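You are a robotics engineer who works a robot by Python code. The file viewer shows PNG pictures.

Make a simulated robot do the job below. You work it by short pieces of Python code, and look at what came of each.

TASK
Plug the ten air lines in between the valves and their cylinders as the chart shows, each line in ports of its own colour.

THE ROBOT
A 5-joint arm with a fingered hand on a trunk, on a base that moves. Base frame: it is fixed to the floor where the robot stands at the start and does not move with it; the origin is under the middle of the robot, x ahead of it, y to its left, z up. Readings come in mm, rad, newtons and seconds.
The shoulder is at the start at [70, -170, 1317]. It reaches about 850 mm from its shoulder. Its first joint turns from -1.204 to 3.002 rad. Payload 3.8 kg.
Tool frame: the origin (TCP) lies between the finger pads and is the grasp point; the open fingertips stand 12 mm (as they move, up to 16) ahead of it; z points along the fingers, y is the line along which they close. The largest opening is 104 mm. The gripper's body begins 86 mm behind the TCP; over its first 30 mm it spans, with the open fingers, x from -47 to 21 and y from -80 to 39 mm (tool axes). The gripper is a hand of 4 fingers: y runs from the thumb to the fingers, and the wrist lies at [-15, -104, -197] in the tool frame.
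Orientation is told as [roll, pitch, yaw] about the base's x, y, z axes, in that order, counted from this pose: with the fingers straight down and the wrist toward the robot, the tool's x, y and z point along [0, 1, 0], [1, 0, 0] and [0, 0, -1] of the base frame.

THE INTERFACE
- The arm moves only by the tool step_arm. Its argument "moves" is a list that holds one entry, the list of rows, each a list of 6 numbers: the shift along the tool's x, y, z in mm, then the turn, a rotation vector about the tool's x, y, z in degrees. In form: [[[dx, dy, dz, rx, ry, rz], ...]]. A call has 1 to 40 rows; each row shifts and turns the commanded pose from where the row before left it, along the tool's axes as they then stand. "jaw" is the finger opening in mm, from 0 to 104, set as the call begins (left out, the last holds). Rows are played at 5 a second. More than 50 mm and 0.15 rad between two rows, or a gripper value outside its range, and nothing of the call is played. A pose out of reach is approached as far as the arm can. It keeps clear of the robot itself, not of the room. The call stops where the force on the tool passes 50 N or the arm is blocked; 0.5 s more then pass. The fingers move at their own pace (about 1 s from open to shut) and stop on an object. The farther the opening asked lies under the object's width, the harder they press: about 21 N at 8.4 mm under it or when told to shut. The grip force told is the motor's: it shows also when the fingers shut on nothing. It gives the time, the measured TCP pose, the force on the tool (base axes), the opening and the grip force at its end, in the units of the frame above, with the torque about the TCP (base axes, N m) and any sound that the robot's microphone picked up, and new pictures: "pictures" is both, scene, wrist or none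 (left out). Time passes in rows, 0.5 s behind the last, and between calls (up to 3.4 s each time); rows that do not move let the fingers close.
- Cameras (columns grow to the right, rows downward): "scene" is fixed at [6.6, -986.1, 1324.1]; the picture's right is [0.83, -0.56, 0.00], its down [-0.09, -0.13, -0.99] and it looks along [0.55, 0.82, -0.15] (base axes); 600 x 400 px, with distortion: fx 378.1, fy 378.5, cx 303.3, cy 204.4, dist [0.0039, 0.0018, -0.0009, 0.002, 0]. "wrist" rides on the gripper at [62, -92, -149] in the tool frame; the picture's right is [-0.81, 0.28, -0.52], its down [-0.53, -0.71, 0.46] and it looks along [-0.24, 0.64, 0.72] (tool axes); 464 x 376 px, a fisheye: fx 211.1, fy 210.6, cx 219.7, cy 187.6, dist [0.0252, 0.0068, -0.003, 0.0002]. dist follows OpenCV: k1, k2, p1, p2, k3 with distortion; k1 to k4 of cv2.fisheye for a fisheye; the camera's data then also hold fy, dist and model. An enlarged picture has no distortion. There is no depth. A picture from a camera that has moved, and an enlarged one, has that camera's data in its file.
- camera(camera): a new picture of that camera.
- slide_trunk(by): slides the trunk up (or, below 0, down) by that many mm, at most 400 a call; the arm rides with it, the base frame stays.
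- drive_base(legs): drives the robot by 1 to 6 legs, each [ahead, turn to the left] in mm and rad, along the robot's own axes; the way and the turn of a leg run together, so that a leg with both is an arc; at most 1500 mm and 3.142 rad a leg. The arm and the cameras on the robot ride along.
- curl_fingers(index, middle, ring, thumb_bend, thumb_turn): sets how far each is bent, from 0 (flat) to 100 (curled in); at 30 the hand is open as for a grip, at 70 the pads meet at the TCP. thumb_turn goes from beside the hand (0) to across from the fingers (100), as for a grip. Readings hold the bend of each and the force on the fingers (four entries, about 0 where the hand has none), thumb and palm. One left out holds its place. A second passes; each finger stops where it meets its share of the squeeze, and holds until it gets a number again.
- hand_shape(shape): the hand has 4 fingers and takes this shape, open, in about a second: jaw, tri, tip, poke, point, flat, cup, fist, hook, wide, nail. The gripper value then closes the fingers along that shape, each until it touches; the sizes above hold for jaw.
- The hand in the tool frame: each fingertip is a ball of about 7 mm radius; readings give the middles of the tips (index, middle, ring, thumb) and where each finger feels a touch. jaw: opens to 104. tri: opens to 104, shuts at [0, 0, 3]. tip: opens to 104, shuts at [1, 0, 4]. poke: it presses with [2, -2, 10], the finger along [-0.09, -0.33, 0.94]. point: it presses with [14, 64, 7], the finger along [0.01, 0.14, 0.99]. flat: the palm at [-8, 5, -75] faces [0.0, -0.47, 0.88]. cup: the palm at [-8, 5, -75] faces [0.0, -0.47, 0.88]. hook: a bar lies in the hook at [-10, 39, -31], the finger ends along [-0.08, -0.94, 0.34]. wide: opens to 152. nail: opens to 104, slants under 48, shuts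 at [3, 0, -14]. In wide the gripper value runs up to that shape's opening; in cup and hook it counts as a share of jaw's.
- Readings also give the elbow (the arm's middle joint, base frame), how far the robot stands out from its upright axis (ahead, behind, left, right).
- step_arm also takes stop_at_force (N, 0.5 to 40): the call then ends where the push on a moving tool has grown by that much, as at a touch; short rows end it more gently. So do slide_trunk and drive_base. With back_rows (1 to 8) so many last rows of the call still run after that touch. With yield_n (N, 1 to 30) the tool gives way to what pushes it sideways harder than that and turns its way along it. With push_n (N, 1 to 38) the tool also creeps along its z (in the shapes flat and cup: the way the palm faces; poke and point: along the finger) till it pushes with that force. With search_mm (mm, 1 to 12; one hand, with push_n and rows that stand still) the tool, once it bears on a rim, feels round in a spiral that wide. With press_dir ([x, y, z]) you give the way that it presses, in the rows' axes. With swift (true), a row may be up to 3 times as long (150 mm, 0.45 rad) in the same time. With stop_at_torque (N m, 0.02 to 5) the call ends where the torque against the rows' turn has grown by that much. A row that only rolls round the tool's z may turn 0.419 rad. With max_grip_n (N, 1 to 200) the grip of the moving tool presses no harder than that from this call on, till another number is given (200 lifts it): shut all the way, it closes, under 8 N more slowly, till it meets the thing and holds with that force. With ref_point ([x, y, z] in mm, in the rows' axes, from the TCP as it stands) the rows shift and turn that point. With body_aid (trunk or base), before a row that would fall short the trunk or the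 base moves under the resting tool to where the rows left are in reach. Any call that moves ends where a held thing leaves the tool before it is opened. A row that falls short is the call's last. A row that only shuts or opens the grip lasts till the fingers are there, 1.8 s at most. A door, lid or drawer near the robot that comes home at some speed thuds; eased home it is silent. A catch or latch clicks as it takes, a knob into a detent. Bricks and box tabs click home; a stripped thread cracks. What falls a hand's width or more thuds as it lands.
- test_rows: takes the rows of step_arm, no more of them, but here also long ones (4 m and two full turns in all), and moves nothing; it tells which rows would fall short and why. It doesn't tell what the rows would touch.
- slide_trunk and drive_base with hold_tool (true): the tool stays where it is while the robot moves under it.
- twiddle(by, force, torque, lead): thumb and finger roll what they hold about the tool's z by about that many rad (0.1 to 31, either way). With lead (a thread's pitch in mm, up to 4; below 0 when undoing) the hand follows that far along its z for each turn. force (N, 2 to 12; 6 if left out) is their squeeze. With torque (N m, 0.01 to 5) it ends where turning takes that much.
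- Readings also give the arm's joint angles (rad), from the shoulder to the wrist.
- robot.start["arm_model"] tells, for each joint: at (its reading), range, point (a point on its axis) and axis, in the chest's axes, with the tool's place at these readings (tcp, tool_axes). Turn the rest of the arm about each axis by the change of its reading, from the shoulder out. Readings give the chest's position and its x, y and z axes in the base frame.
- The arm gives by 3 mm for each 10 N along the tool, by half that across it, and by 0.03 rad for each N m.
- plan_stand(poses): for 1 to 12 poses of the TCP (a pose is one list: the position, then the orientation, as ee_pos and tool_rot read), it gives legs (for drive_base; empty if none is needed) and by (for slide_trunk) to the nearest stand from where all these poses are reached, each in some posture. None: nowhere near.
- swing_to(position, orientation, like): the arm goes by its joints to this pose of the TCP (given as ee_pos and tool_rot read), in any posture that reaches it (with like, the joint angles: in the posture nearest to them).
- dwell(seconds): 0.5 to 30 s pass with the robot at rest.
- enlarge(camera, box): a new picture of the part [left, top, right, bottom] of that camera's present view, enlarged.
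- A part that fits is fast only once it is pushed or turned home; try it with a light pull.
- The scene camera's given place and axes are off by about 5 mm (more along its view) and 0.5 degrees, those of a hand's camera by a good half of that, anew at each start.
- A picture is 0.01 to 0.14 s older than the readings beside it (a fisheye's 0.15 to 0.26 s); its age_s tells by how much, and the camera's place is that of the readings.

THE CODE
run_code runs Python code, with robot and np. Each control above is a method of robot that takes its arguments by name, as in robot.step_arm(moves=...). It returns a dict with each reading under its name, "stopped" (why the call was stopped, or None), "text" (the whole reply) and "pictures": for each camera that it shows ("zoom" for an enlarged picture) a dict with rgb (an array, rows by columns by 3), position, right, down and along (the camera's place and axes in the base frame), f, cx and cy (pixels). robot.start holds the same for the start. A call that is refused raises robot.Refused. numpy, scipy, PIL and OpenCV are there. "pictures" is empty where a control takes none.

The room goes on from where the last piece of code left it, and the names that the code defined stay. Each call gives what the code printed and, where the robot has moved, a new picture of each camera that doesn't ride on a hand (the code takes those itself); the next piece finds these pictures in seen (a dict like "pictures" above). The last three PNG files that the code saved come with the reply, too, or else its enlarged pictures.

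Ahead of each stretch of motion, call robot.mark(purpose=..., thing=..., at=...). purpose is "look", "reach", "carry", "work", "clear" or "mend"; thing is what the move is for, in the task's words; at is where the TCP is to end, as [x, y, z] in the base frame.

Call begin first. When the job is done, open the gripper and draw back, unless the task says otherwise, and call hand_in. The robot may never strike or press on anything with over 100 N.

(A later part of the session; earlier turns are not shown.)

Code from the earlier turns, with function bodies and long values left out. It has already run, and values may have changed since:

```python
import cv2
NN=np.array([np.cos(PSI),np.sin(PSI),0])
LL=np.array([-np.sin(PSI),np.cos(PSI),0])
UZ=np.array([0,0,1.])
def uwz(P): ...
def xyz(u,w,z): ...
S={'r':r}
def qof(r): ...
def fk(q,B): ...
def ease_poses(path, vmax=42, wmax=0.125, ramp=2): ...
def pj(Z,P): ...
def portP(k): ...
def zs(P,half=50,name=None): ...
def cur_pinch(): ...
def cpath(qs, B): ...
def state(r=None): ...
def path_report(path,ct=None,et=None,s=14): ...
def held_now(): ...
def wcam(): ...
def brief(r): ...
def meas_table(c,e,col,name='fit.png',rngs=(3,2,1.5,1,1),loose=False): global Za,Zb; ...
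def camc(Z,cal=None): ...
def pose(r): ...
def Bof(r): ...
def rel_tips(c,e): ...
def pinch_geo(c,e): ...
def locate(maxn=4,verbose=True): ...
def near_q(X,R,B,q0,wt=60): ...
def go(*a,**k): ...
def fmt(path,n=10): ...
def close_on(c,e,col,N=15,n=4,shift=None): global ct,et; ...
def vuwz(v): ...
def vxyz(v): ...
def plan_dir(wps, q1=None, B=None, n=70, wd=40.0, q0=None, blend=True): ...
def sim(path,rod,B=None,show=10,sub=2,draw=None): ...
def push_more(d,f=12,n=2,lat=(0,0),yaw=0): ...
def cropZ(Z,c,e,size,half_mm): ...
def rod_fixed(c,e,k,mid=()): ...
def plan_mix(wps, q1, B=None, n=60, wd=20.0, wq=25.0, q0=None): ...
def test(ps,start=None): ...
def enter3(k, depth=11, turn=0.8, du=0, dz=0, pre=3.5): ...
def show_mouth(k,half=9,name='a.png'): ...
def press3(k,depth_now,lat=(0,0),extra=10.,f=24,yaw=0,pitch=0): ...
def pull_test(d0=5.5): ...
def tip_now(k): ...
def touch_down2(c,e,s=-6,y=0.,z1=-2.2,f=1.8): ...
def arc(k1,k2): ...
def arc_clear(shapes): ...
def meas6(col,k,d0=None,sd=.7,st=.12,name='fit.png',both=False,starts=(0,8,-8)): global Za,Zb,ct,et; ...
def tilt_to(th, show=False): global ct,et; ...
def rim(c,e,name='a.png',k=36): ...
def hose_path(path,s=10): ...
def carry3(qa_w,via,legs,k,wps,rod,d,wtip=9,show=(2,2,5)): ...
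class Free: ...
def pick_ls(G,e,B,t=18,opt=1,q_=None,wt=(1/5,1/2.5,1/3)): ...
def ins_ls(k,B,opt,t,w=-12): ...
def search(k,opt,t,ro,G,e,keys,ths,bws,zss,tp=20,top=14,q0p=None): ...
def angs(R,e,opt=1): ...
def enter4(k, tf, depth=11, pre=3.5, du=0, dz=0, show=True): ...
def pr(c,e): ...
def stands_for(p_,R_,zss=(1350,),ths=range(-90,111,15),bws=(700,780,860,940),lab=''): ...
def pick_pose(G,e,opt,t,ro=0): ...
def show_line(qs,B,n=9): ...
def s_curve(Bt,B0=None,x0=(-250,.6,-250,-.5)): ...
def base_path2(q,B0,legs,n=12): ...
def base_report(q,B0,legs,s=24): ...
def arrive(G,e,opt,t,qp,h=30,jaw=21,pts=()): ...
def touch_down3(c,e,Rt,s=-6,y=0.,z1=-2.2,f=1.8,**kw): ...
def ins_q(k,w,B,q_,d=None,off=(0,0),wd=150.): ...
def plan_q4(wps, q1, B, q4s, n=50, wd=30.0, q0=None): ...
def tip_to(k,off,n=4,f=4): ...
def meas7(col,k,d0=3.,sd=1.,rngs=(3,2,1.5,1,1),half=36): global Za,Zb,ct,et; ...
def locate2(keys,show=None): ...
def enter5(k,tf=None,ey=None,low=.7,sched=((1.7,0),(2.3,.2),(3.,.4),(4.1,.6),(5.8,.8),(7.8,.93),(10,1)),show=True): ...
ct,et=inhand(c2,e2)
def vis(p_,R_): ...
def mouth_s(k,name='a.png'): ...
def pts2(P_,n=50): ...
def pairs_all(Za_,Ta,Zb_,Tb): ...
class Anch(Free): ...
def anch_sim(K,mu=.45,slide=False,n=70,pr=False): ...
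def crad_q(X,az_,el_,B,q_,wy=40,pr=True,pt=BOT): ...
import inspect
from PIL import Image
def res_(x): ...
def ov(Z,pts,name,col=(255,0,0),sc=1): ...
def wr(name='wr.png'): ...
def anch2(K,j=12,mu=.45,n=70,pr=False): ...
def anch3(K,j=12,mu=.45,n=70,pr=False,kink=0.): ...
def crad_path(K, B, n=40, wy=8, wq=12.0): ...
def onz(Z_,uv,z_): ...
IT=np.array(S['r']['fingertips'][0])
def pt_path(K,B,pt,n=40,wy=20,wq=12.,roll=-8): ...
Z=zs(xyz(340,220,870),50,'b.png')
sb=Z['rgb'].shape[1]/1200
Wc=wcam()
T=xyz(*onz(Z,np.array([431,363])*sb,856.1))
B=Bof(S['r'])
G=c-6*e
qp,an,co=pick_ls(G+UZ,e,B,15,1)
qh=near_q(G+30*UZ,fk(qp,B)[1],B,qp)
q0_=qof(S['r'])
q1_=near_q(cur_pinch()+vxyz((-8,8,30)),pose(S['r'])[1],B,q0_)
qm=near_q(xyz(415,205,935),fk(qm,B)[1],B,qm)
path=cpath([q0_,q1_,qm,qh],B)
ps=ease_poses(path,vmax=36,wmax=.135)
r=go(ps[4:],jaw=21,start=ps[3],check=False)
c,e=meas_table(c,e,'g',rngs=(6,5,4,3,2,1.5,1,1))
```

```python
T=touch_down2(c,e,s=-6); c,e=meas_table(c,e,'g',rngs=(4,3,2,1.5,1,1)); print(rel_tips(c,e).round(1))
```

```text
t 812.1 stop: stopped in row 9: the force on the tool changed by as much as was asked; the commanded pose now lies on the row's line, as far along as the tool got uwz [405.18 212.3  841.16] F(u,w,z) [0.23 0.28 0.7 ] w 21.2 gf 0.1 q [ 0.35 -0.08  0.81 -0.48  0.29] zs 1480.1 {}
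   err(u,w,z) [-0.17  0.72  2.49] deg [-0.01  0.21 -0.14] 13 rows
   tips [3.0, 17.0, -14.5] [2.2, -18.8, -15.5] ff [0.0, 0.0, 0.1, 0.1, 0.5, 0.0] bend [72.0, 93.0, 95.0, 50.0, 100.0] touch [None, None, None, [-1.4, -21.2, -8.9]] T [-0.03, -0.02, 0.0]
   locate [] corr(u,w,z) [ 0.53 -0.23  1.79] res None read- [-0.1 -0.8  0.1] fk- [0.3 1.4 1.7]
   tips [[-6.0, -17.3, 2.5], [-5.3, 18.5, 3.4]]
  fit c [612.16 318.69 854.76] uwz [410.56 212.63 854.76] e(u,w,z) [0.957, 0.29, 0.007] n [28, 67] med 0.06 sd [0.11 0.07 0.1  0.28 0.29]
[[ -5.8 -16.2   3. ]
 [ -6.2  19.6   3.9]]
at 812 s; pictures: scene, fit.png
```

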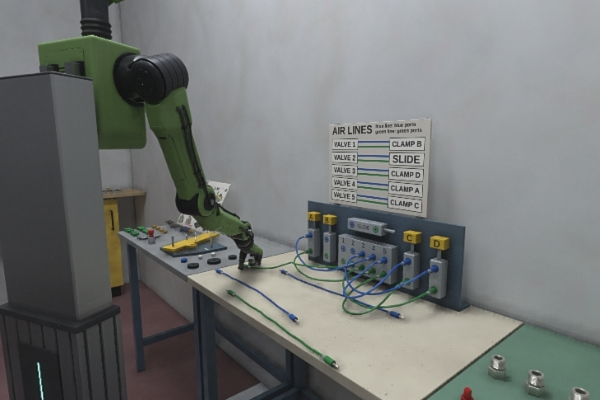

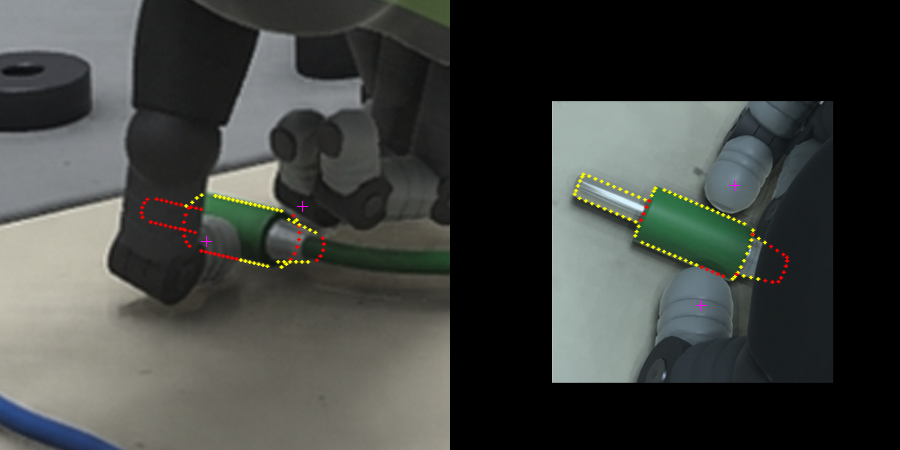

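```python
c,e=close_on(c,e,'g',N=16)
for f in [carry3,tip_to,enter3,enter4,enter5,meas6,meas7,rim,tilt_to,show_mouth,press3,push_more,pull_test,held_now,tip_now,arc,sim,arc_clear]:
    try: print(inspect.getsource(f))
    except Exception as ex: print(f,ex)
```

```text
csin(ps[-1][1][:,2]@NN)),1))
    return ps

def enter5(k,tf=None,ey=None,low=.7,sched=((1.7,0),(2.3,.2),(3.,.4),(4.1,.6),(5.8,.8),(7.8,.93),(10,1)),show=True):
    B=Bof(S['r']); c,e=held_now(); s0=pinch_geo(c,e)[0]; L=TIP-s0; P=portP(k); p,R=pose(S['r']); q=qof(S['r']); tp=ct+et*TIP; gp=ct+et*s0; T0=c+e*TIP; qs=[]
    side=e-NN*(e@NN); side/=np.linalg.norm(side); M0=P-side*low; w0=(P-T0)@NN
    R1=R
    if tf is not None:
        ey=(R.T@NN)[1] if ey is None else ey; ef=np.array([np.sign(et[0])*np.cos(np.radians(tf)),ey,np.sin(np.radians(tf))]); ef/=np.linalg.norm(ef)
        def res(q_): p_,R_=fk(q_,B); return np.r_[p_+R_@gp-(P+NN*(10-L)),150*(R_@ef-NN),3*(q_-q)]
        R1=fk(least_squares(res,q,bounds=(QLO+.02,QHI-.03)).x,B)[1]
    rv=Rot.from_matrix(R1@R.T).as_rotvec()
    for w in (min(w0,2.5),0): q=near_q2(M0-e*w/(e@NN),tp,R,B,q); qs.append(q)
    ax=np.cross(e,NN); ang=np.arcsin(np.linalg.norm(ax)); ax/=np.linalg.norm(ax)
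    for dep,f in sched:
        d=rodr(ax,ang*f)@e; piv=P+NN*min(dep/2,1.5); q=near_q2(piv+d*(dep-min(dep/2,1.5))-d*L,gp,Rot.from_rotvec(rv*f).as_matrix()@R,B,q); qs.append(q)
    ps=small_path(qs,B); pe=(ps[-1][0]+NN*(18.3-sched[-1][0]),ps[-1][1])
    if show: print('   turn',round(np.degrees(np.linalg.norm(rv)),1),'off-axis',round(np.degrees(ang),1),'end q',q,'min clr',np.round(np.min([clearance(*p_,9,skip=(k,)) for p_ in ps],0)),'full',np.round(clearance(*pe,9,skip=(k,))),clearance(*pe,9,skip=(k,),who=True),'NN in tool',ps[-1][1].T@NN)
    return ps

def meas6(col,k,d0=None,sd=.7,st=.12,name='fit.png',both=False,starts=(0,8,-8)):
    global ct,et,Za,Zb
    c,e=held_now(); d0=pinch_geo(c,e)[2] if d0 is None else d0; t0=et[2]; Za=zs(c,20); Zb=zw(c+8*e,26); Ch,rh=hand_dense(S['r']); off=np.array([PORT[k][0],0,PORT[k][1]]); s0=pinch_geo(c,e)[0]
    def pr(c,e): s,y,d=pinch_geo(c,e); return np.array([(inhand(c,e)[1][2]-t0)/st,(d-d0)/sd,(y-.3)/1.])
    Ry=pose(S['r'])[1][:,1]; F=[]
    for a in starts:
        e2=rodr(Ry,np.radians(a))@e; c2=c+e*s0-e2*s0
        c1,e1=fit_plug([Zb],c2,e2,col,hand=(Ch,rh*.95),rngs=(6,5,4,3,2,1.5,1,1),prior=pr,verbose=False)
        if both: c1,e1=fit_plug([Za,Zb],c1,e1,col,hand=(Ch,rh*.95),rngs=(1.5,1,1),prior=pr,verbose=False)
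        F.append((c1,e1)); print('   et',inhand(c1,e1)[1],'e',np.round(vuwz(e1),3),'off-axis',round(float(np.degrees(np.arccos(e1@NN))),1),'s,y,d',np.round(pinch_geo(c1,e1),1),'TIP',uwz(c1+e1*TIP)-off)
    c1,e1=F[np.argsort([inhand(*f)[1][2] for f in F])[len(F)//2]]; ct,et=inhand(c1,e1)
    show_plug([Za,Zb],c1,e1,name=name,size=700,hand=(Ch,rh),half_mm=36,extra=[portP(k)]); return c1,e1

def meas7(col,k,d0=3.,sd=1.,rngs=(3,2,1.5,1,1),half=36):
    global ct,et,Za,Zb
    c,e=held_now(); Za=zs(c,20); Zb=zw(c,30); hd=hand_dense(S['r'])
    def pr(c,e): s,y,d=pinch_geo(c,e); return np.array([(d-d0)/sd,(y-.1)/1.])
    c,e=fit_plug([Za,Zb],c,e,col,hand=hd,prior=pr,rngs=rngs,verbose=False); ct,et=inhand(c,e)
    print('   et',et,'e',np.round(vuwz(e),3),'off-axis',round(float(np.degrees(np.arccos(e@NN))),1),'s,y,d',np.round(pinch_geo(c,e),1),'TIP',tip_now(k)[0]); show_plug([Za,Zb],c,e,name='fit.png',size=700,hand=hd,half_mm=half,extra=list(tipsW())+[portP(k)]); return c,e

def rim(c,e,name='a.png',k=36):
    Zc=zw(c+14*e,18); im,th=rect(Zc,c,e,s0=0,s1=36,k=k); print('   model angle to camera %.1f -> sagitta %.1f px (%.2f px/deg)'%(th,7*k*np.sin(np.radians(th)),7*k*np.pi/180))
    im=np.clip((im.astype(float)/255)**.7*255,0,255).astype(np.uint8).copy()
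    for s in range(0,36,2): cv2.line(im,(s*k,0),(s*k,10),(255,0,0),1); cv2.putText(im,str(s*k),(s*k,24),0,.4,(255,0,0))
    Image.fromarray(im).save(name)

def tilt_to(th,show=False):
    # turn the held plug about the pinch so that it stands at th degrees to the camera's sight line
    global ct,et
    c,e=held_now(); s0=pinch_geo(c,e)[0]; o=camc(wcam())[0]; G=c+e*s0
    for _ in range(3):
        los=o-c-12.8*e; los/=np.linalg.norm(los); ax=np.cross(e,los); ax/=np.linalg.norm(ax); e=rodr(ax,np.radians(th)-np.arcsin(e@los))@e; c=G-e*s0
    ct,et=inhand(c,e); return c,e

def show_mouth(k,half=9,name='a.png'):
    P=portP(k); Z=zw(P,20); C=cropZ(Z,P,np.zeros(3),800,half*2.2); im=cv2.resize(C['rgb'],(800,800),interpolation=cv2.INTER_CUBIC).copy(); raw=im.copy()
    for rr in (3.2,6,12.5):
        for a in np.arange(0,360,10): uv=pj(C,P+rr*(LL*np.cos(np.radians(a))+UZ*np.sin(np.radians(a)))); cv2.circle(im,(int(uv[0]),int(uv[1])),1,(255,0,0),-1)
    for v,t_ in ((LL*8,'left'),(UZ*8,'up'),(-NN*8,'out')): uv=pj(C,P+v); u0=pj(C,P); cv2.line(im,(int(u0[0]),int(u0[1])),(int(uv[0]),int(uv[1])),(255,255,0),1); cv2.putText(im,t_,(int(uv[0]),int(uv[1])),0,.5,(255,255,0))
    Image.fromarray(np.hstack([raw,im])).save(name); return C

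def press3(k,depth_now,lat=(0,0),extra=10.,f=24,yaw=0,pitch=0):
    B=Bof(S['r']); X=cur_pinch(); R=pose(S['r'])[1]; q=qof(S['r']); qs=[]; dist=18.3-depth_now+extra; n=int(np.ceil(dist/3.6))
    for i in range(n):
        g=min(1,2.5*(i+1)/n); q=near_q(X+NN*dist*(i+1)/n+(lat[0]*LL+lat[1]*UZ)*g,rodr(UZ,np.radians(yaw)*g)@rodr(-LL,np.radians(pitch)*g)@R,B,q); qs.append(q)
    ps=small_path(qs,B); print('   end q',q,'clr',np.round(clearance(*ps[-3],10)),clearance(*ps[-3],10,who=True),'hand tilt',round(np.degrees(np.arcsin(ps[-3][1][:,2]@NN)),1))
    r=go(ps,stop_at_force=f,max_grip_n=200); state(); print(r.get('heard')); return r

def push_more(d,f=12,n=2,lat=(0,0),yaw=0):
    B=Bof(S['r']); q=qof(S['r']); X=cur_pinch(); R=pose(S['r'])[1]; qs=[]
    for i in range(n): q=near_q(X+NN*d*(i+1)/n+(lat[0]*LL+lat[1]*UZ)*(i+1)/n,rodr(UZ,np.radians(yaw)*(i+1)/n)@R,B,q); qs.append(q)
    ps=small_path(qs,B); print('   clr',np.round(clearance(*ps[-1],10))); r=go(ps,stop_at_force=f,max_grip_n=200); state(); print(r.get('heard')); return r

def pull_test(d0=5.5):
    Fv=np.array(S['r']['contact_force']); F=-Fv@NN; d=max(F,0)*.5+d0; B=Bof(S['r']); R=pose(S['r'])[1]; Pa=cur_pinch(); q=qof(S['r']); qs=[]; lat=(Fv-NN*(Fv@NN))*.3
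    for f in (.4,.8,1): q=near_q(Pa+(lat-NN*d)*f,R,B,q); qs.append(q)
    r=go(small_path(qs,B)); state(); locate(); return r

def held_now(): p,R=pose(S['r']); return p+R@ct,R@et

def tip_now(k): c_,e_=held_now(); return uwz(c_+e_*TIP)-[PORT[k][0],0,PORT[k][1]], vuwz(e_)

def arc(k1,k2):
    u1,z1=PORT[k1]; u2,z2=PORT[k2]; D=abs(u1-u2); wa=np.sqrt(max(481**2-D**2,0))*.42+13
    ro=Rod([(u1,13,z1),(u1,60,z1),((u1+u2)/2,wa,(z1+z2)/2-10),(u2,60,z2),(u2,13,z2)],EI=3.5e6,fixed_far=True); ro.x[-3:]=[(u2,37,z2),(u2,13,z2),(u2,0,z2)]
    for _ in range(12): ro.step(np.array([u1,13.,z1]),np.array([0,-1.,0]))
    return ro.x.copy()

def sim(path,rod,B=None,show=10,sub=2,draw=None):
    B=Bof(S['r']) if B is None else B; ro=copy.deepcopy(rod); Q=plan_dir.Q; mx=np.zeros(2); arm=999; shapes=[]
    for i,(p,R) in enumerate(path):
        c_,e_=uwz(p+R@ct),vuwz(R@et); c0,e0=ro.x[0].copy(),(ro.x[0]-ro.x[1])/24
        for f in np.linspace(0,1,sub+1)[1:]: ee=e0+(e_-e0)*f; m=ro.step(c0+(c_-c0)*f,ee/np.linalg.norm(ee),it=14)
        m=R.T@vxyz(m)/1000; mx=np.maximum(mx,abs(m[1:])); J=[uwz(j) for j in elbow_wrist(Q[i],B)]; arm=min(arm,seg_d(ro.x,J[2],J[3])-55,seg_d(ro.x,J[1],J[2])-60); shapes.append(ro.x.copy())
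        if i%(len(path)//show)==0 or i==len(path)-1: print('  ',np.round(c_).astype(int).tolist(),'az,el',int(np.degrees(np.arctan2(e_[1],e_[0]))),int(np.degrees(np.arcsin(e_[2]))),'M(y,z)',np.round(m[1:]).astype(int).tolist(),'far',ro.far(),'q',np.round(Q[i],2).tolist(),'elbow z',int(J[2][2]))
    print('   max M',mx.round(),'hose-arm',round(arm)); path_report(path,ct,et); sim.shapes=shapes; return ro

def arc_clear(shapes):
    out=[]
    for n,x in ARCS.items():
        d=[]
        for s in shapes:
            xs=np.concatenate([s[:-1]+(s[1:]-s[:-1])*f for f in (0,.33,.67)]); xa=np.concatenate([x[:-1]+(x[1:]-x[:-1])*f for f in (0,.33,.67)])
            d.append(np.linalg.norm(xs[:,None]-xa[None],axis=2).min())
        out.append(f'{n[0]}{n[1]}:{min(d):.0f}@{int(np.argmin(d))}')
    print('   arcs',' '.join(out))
at 814 s; pictures: scene, fit.png
```

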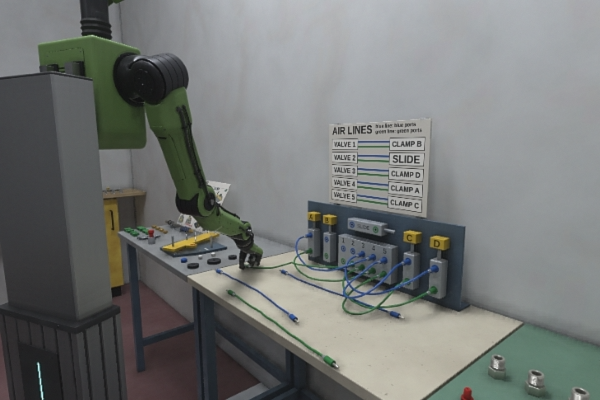

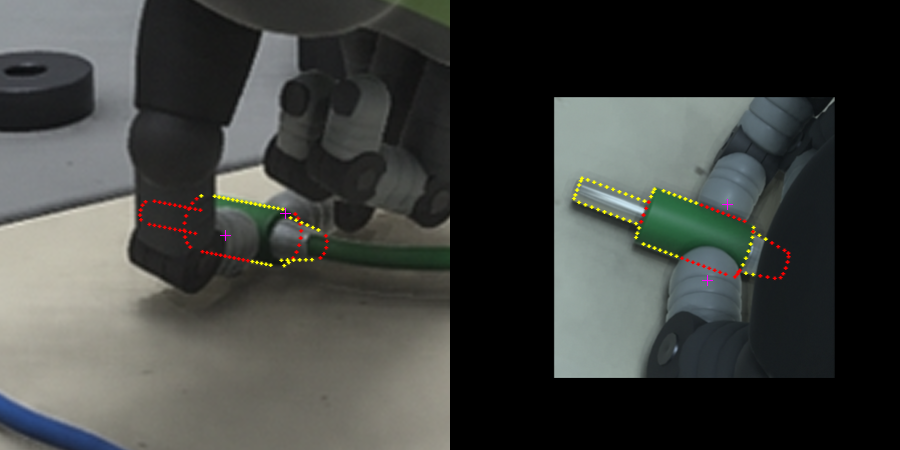

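```python
brief(S['r']); state(); print(np.round(pinch_geo(c,e),1),ct,et)
B=Bof(S['r']); print(ins_ls('Sg',B,1,15),ins_ls('Sg',B,1,5))
```

```text
t 813.9 stop: None uwz [405.74 212.15 842.9 ] F(u,w,z) [-0.3   0.03 -0.4 ] w 8.9 gf 15.5 q [ 0.35 -0.08  0.81 -0.48  0.29] zs 1480.1 {}
   tips [3.3, 10.3, -14.3] [2.6, -12.5, -15.3] ff [13.3, 0.0, 0.0, 0.1, 13.4, 0.1] bend [74.0, 100.0, 100.0, 50.0, 100.0] touch [[2.8, 5.7, -14.7], None, None, [3.4, -8.4, -15.3]] T [-0.03, -0.02, 0.03]
[-5.6  1.8  3. ] [  7.71   0.36 -10.47] [ 0.97 -0.06  0.26]
[(10, [0.58, 0.61, 0.9, -1.42, 1.83])] [(13, [0.78, 0.61, 0.61, -1.42, 1.65])]
at 814 s; pictures: none, as the robot has not moved
```

```python
q1=ins_q('Sg',12,B,np.array([.58,.61,.9,-1.42,1.83]))
rod=rod_fixed(c,e,'2g',mid=[(240,165,890),(100,135,905)])
path=plan_mix([(385,212,895,12,0),(320,205,960,-5,5),(220,185,1030,-30,5),(90,140,1068,-62,5),(-25,85,1060,-85,0)],q1,B,n=60)
ro=sim(path,rod,B,show=10); hose_path(path); arc_clear(sim.shapes[10:]); print(np.abs(np.diff(plan_dir.Q,axis=0)).max(0)); print(np.round(ro.x[::3]).astype(int).tolist())
ps=ease_poses(path,vmax=26,wmax=.09,ramp=3); print(len(ps),test(ps))
```

```text
ins [ 0.5   0.62  1.03 -1.52  1.9 ] off 0.0 y [-0.99  0.06 -0.16] z [ 0.14 -0.26 -0.96]
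   [410, 213, 855] az,el 19 0 M(y,z) [-4, -27] far ([46, 13, 906], -90) q [0.35, -0.08, 0.81, -0.48, 0.29] elbow z 1170
   [377, 211, 905] az,el 12 2 M(y,z) [-27, 3] far ([46, 13, 906], -90) q [0.16, -0.05, 1.22, -0.62, 0.4] elbow z 1148
   [335, 206, 947] az,el 5 6 M(y,z) [-33, 5] far ([46, 13, 906], -90) q [0.06, 0.02, 1.48, -0.72, 0.57] elbow z 1141
   [289, 200, 985] az,el -2 8 M(y,z) [-37, 3] far ([46, 13, 906], -90) q [0.01, 0.11, 1.67, -0.91, 0.76] elbow z 1141
   [241, 189, 1019] az,el -13 6 M(y,z) [-33, 1] far ([46, 13, 906], -90) q [0.03, 0.22, 1.8, -1.18, 0.96] elbow z 1147
   [191, 176, 1042] az,el -27 0 M(y,z) [-23, 2] far ([46, 13, 906], -90) q [0.11, 0.31, 1.83, -1.49, 1.14] elbow z 1160
   [138, 158, 1060] az,el -43 -7 M(y,z) [-8, 8] far ([46, 13, 906], -90) q [0.23, 0.39, 1.74, -1.77, 1.32] elbow z 1180
   [84, 137, 1067] az,el -60 -12 M(y,z) [1, 12] far ([46, 13, 906], -90) q [0.33, 0.47, 1.58, -1.89, 1.5] elbow z 1201
   [27, 115, 1065] az,el -75 -13 M(y,z) [4, 10] far ([46, 13, 906], -90) q [0.4, 0.54, 1.4, -1.89, 1.66] elbow z 1221
   [-24, 86, 1060] az,el -86 -9 M(y,z) [4, 4] far ([46, 13, 906], -90) q [0.45, 0.59, 1.22, -1.78, 1.8] elbow z 1238
   [-52, 43, 1048] az,el -90 0 M(y,z) [11, -6] far ([46, 13, 906], -90) q [0.5, 0.62, 1.03, -1.52, 1.9] elbow z 1249
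   max M [37. 27.] hose-arm 127
[[440, 223, 855], [400, 217, 915], [350, 206, 964], [296, 191, 1007], [237, 170, 1036], [170, 141, 1054], [99, 111, 1061], [24, 82, 1057], [-36, 41, 1053]]
min clr wall 37 table 2 plugs 81 tip w min 12 z min 855
   hand-hose {}
   arcs 4bAb:2@15 4gAg:45@27 3bDb:45@28 3gDg:45@37 5gCg:104@32 5bCb:85@30
[0.04 0.02 0.09 0.06 0.03]
[[-52, 43, 1048], [-54, 103, 1048], [-55, 157, 1045], [-41, 205, 1028], [-9, 227, 994], [25, 205, 960], [41, 158, 940], [45, 106, 925], [46, 55, 908], [46, 0, 906]]
30 every row is in reach
fingertips at the last pose, as now bent (base frame): [[828.0, -134.0, 1047.0], [806.0, -127.0, 1087.0], [788.0, -128.0, 1091.0], [825.0, -111.0, 1052.0]]
at 814 s; pictures: scene
```

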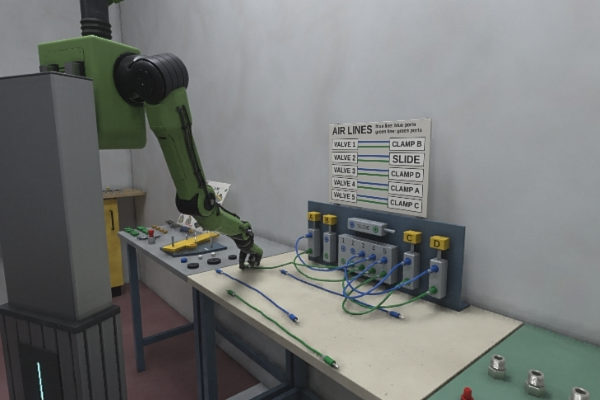

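```python
robot.mark(purpose='carry',thing='green air line from valve 2 to the SLIDE',at=[float(x) for x in ps[-1][0]])
r=go(ps); print(r['stopped']); state(); locate(); c,e=meas6('g','Sg',d0=2.,starts=(0,)); rim(c,e); Z=zs(xyz(0,120,990),70,'b.png')
```

```text
t 820.4 stop: None uwz [ -52.8    47.96 1032.12] F(u,w,z) [-1.1   0.02 -0.7 ] w 8.5 gf 16.0 q [ 0.51  0.62  1.01 -1.51  1.9 ] zs 1480.1 {}
   err(u,w,z) [-3.34  0.53 -3.58] deg [ 0.1  -0.23 -0.23] 30 rows
None
   tips [3.3, 10.3, -14.3] [2.6, -13.0, -15.3] ff [13.8, 0.0, 0.0, 0.1, 13.5, 0.0] bend [75.0, 100.0, 100.0, 50.0, 100.0] touch [[3.2, 6.5, -13.7], None, None, [3.6, -7.2, -14.3]] T [0.05, -0.01, 0.0]
   locate ['Sb'] corr(u,w,z) [-0.47 -0.8   1.74] res 0.02 read- [1.9 1.8 0.9] fk- [1.4 2.1 1.8]
   et [ 0.96 -0.01  0.28] e [-0.05 -1.   -0.03] off-axis 3.3 s,y,d [-6.1  0.3  1.4] TIP [-4.26 11.47 -1.13]
   model angle to camera 0.5 -> sagitta 2.1 px (4.40 px/deg)
at 820 s; pictures: scene, fit.png, a.png, b.png
```

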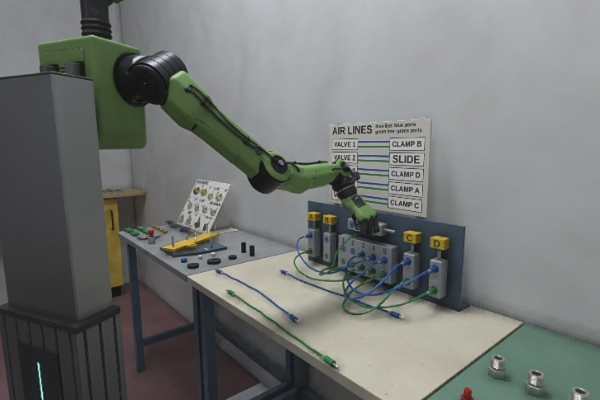

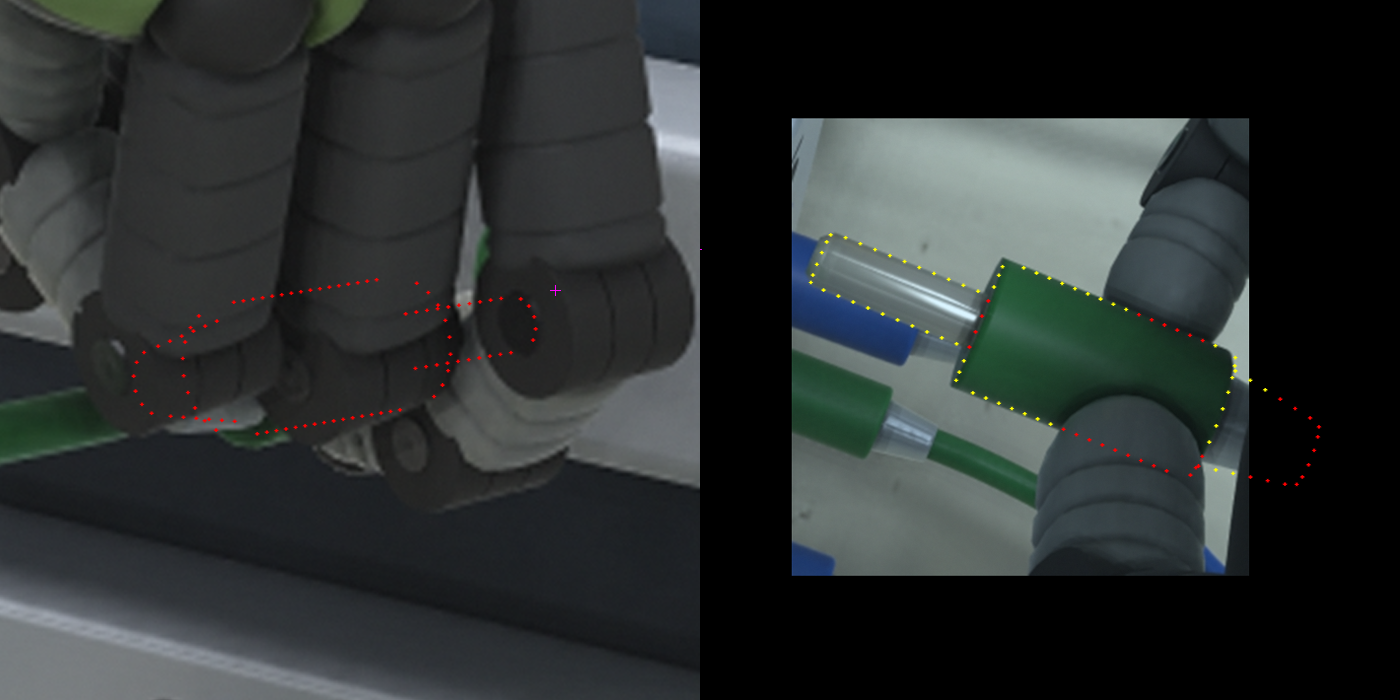

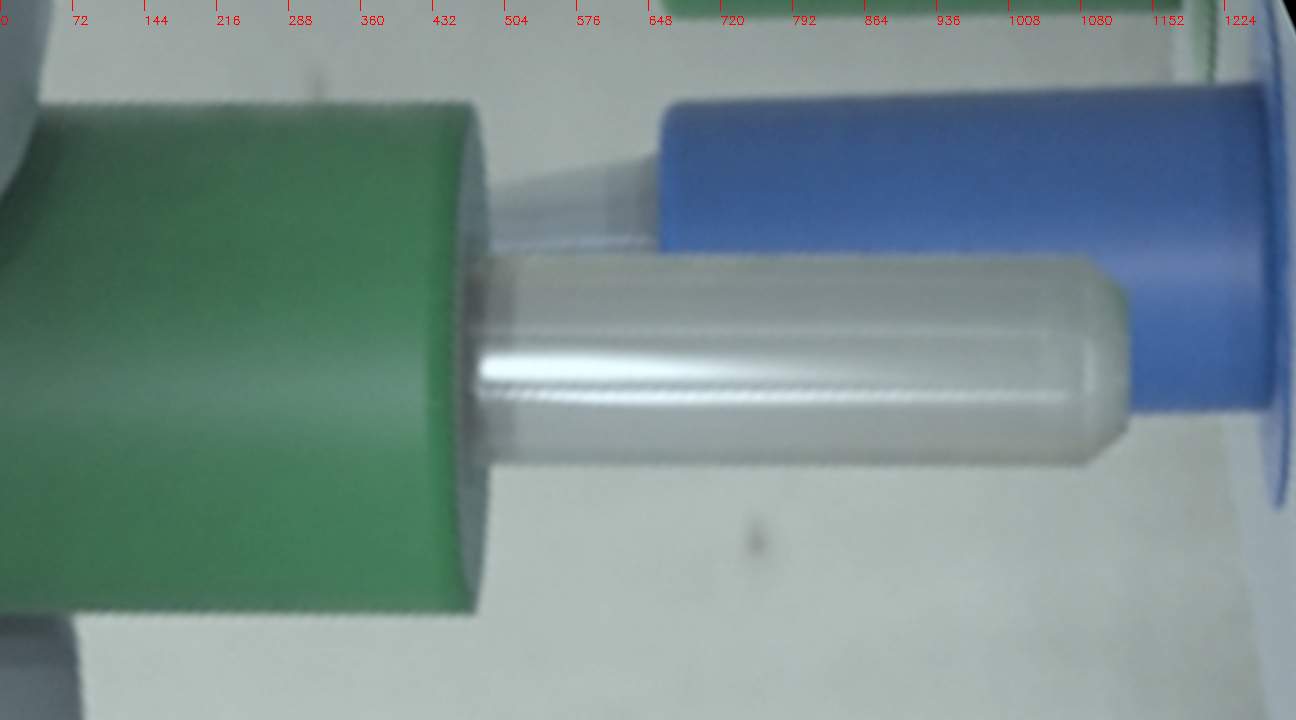

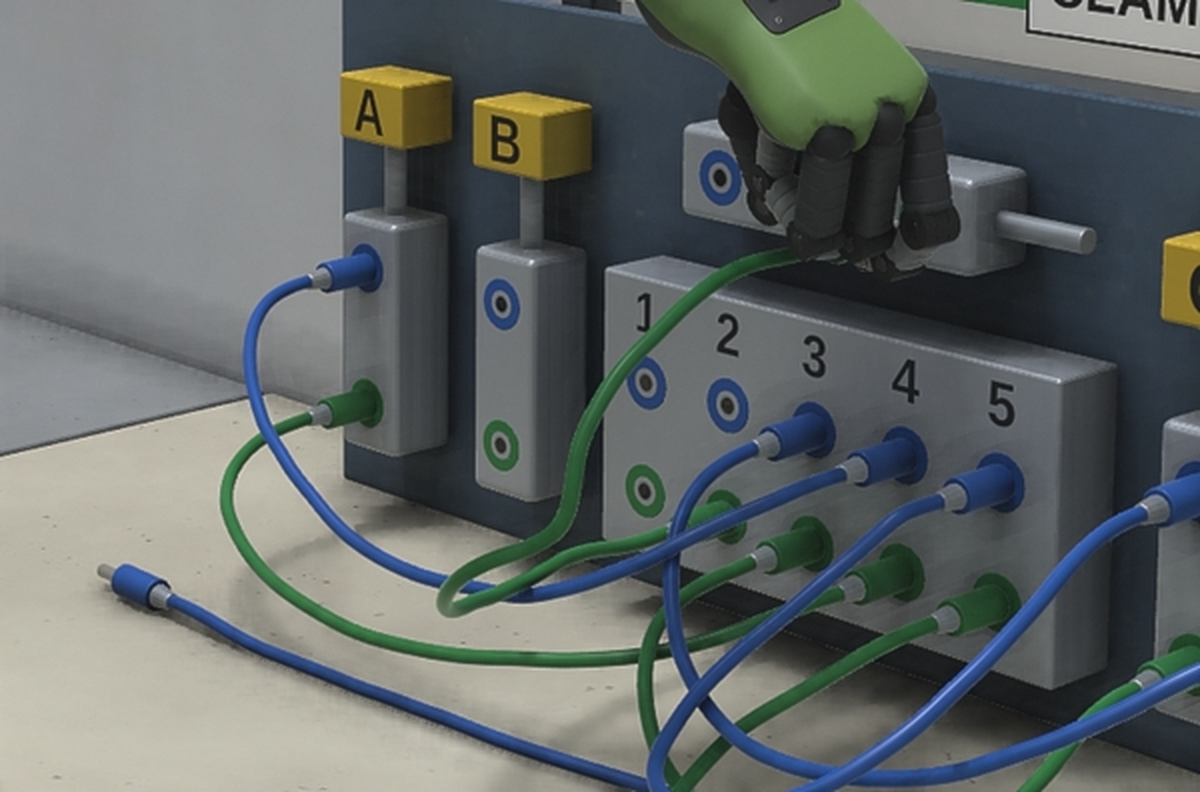

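```python
c,e=tilt_to(4.0); print(tip_now('Sg'),et,np.round(uwz(camc(wcam())[0])))
C=show_mouth('Sg',12,'a.png'); C=show_mouth('Sb',12,'c.png'); wr()
```

```text
(array([-3.34, 11.43,  0.92]), array([-0.02, -1.  ,  0.02])) [ 0.97 -0.04  0.23] [  17.   19. 1209.]
at 820 s; pictures: a.png, c.png, wr.png
```

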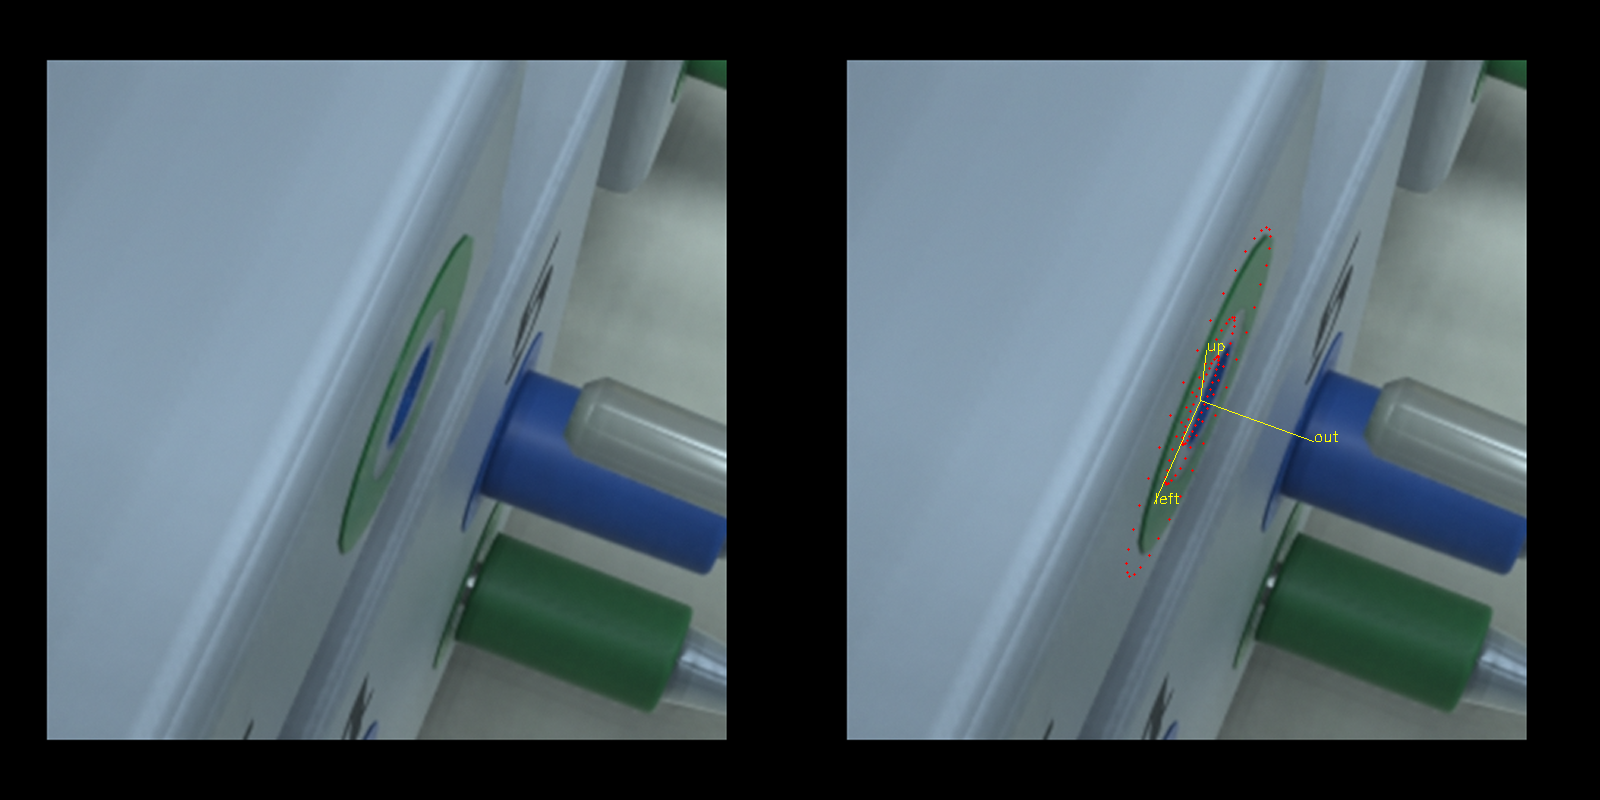

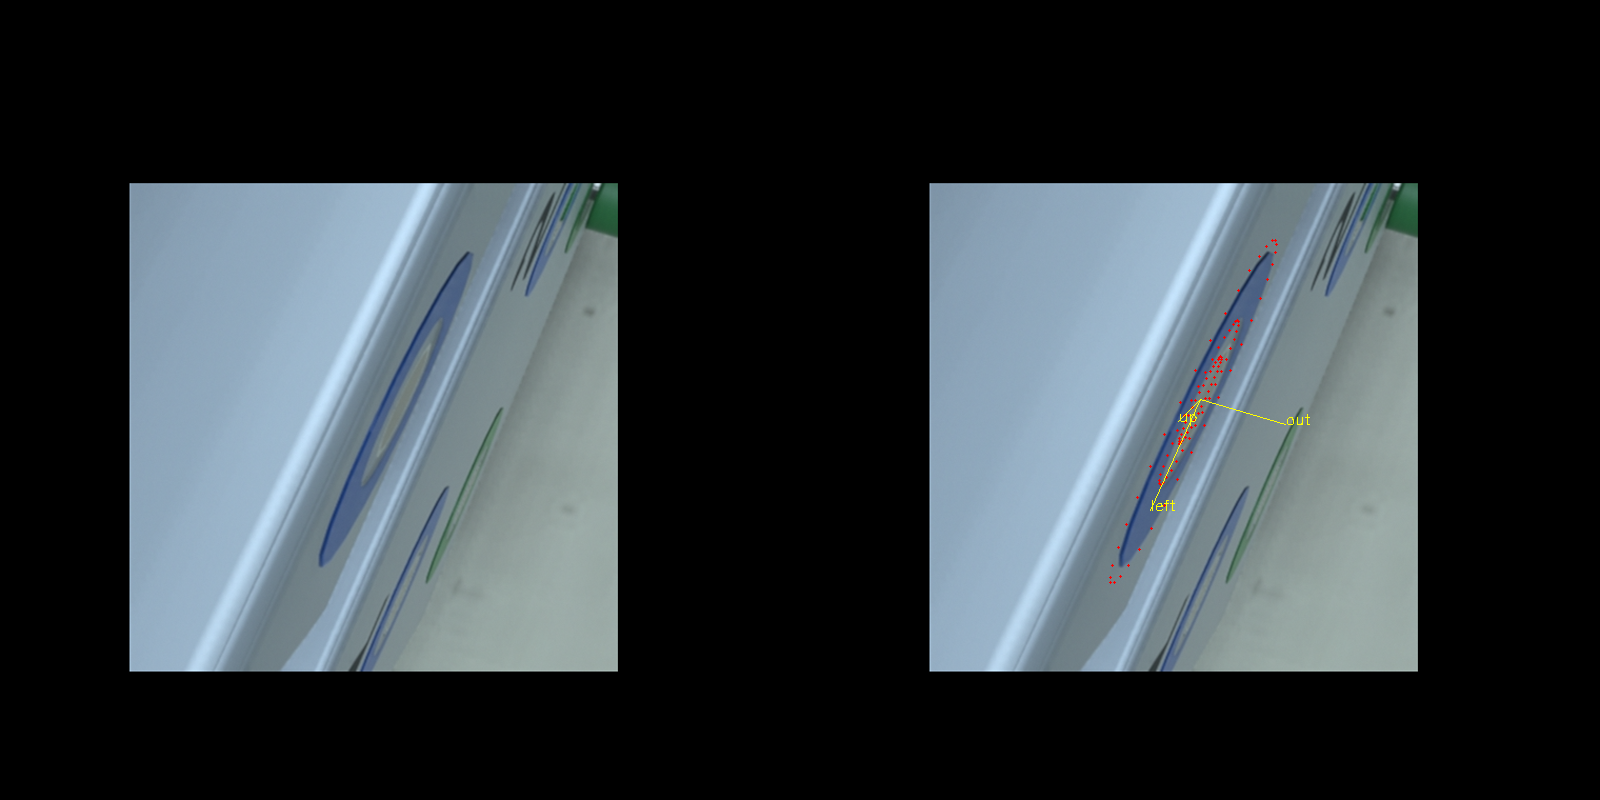

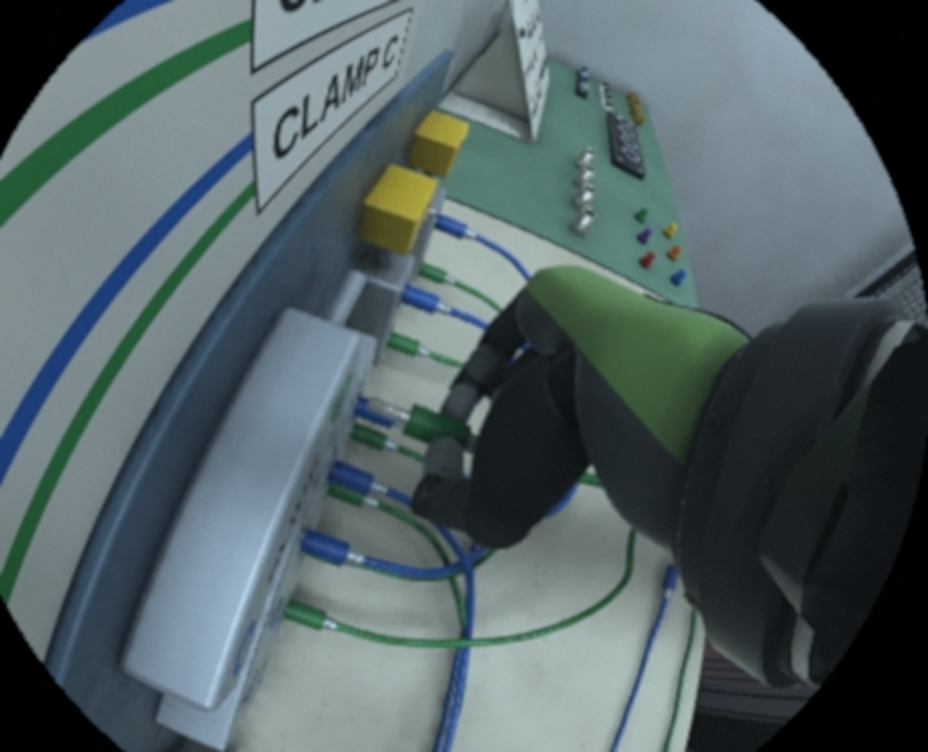

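```python
c,e=held_now(); Zs_=zs(c+e*22,14); C=cropZ(Zs_,c+e*22,np.zeros(3),800,16); im=cv2.resize(C['rgb'],(800,800),interpolation=cv2.INTER_CUBIC).copy(); im=np.clip((im/255.)**.7*255,0,255).astype(np.uint8); raw=im.copy()
o=camc(Zs_)[0]; n_=np.cross(e,c-o); n_/=np.linalg.norm(n_)
for s_ in np.arange(13,31,1.):
    for sg in (-1,1): uv=pj(C,c+e*s_+sg*3*n_); cv2.circle(im,(int(uv[0]),int(uv[1])),2,(255,0,0),-1)
for a in np.arange(0,360,6): uv=pj(C,portP('Sg')+11.3*(LL*np.cos(np.radians(a))+UZ*np.sin(np.radians(a)))); cv2.circle(im,(int(uv[0]),int(uv[1])),2,(255,255,0),-1)
Image.fromarray(np.hstack([raw,im])).save('a.png'); print(np.linalg.norm(pj(C,c+e*22+n_)-pj(C,c+e*22)))
```

```text
24.79859550613528
at 820 s; pictures: a.png
```

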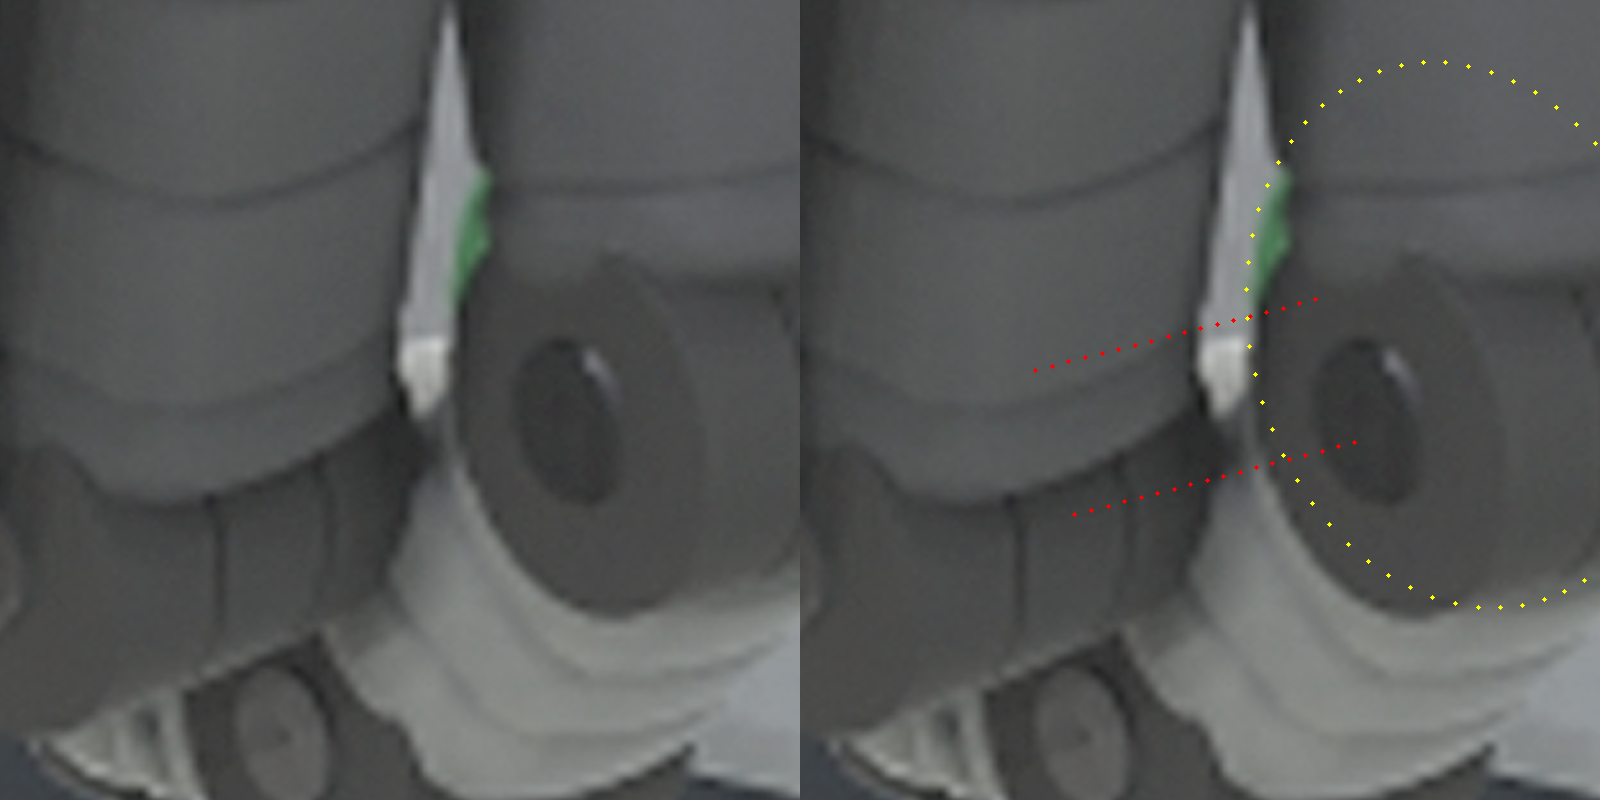

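```python
robot.mark(purpose='work',thing='green plug into the green port of the SLIDE',at=[float(x) for x in pose(S['r'])[0]+NN*29])
ps=enter3('Sg',turn=0,du=.35,dz=-.6); r=go(ps,stop_at_force=4.5); state(); print(tip_now('Sg')); C=show_mouth('Sg',12,'a.png')
```

```text
end q [ 0.61  0.61  0.86 -1.42  1.86] clr [ 17. 187.  77.] (27, 1, 1) hand tilt 15.5
t 822.6 stop: stopped in row 8: the force on the tool changed by as much as was asked; the commanded pose now lies on the row's line, as far along as the tool got uwz [ -48.01   28.99 1031.1 ] F(u,w,z) [-1.86  1.41  0.  ] w 8.6 gf 16.1 q [ 0.58  0.61  0.89 -1.44  1.87] zs 1480.3 {}
   err(u,w,z) [ 2.34  4.26 -2.86] deg [-0.17 -0.07 -0.13] 8 rows
   tips [3.3, 10.3, -14.3] [2.6, -13.0, -15.3] ff [14.6, 0.1, 0.0, 0.0, 13.2, 0.0] bend [75.0, 100.0, 100.0, 50.0, 100.0] touch [[1.8, 5.7, -14.4], None, None, [3.3, -8.6, -13.3]] T [0.06, -0.02, -0.03]
(array([ 1.81, -6.67, -1.58]), array([-0.02, -1.  ,  0.03]))
at 823 s; pictures: scene, a.png
```

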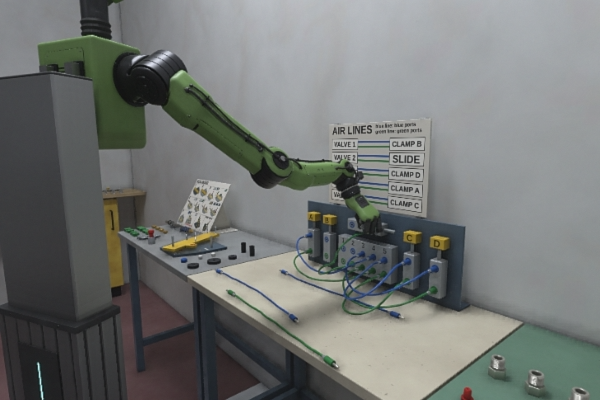

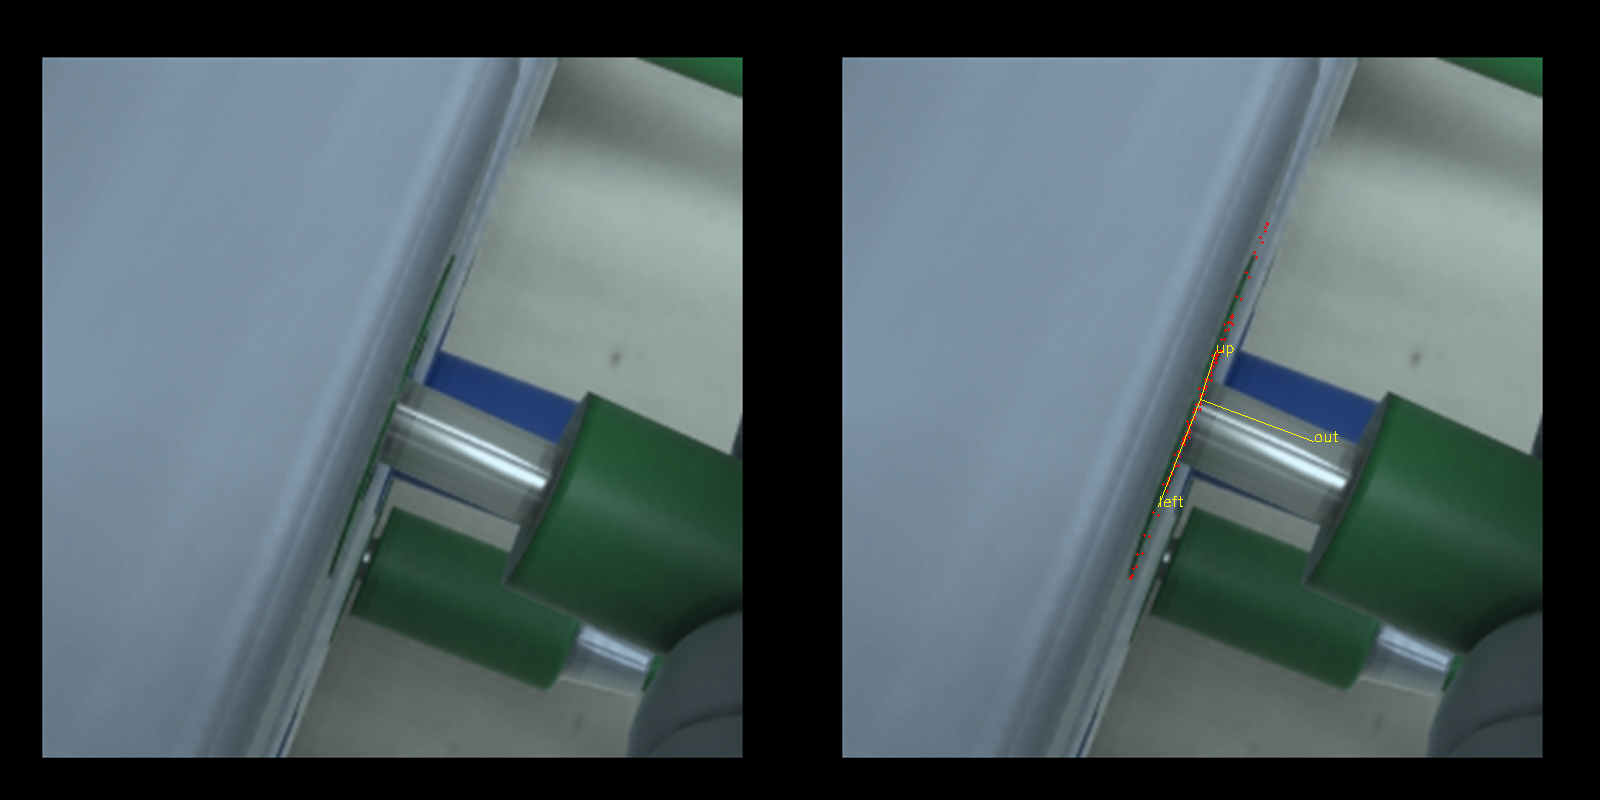

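```python
r=press3('Sg',7.5,(-.5,0),extra=9); C=show_mouth('Sg',12,'a.png')
```

```text
end q [ 0.68  0.6   0.73 -1.33  1.83] clr [  9. 184.  74.] (7, 1, 1) hand tilt 15.9
t 824.2 stop: None uwz [ -47.98   16.35 1031.99] F(u,w,z) [ 0.08 16.29  1.7 ] w 9.0 gf 21.6 q [ 0.69  0.6   0.72 -1.34  1.82] zs 1479.8 {'heard': 'snap'}
   err(u,w,z) [0.06 7.26 0.78] deg [-0.2   0.73 -0.02] 6 rows
   tips [3.5, 10.2, -15.5] [2.2, -12.6, -16.1] ff [19.9, 0.0, 0.0, 0.0, 18.7, 0.1] bend [75.0, 100.0, 100.0, 50.0, 100.0] touch [[3.2, 6.0, -13.4], None, None, [1.6, -7.1, -14.8]] T [0.06, -0.21, -0.08]
snap
at 824 s; pictures: scene, a.png
```

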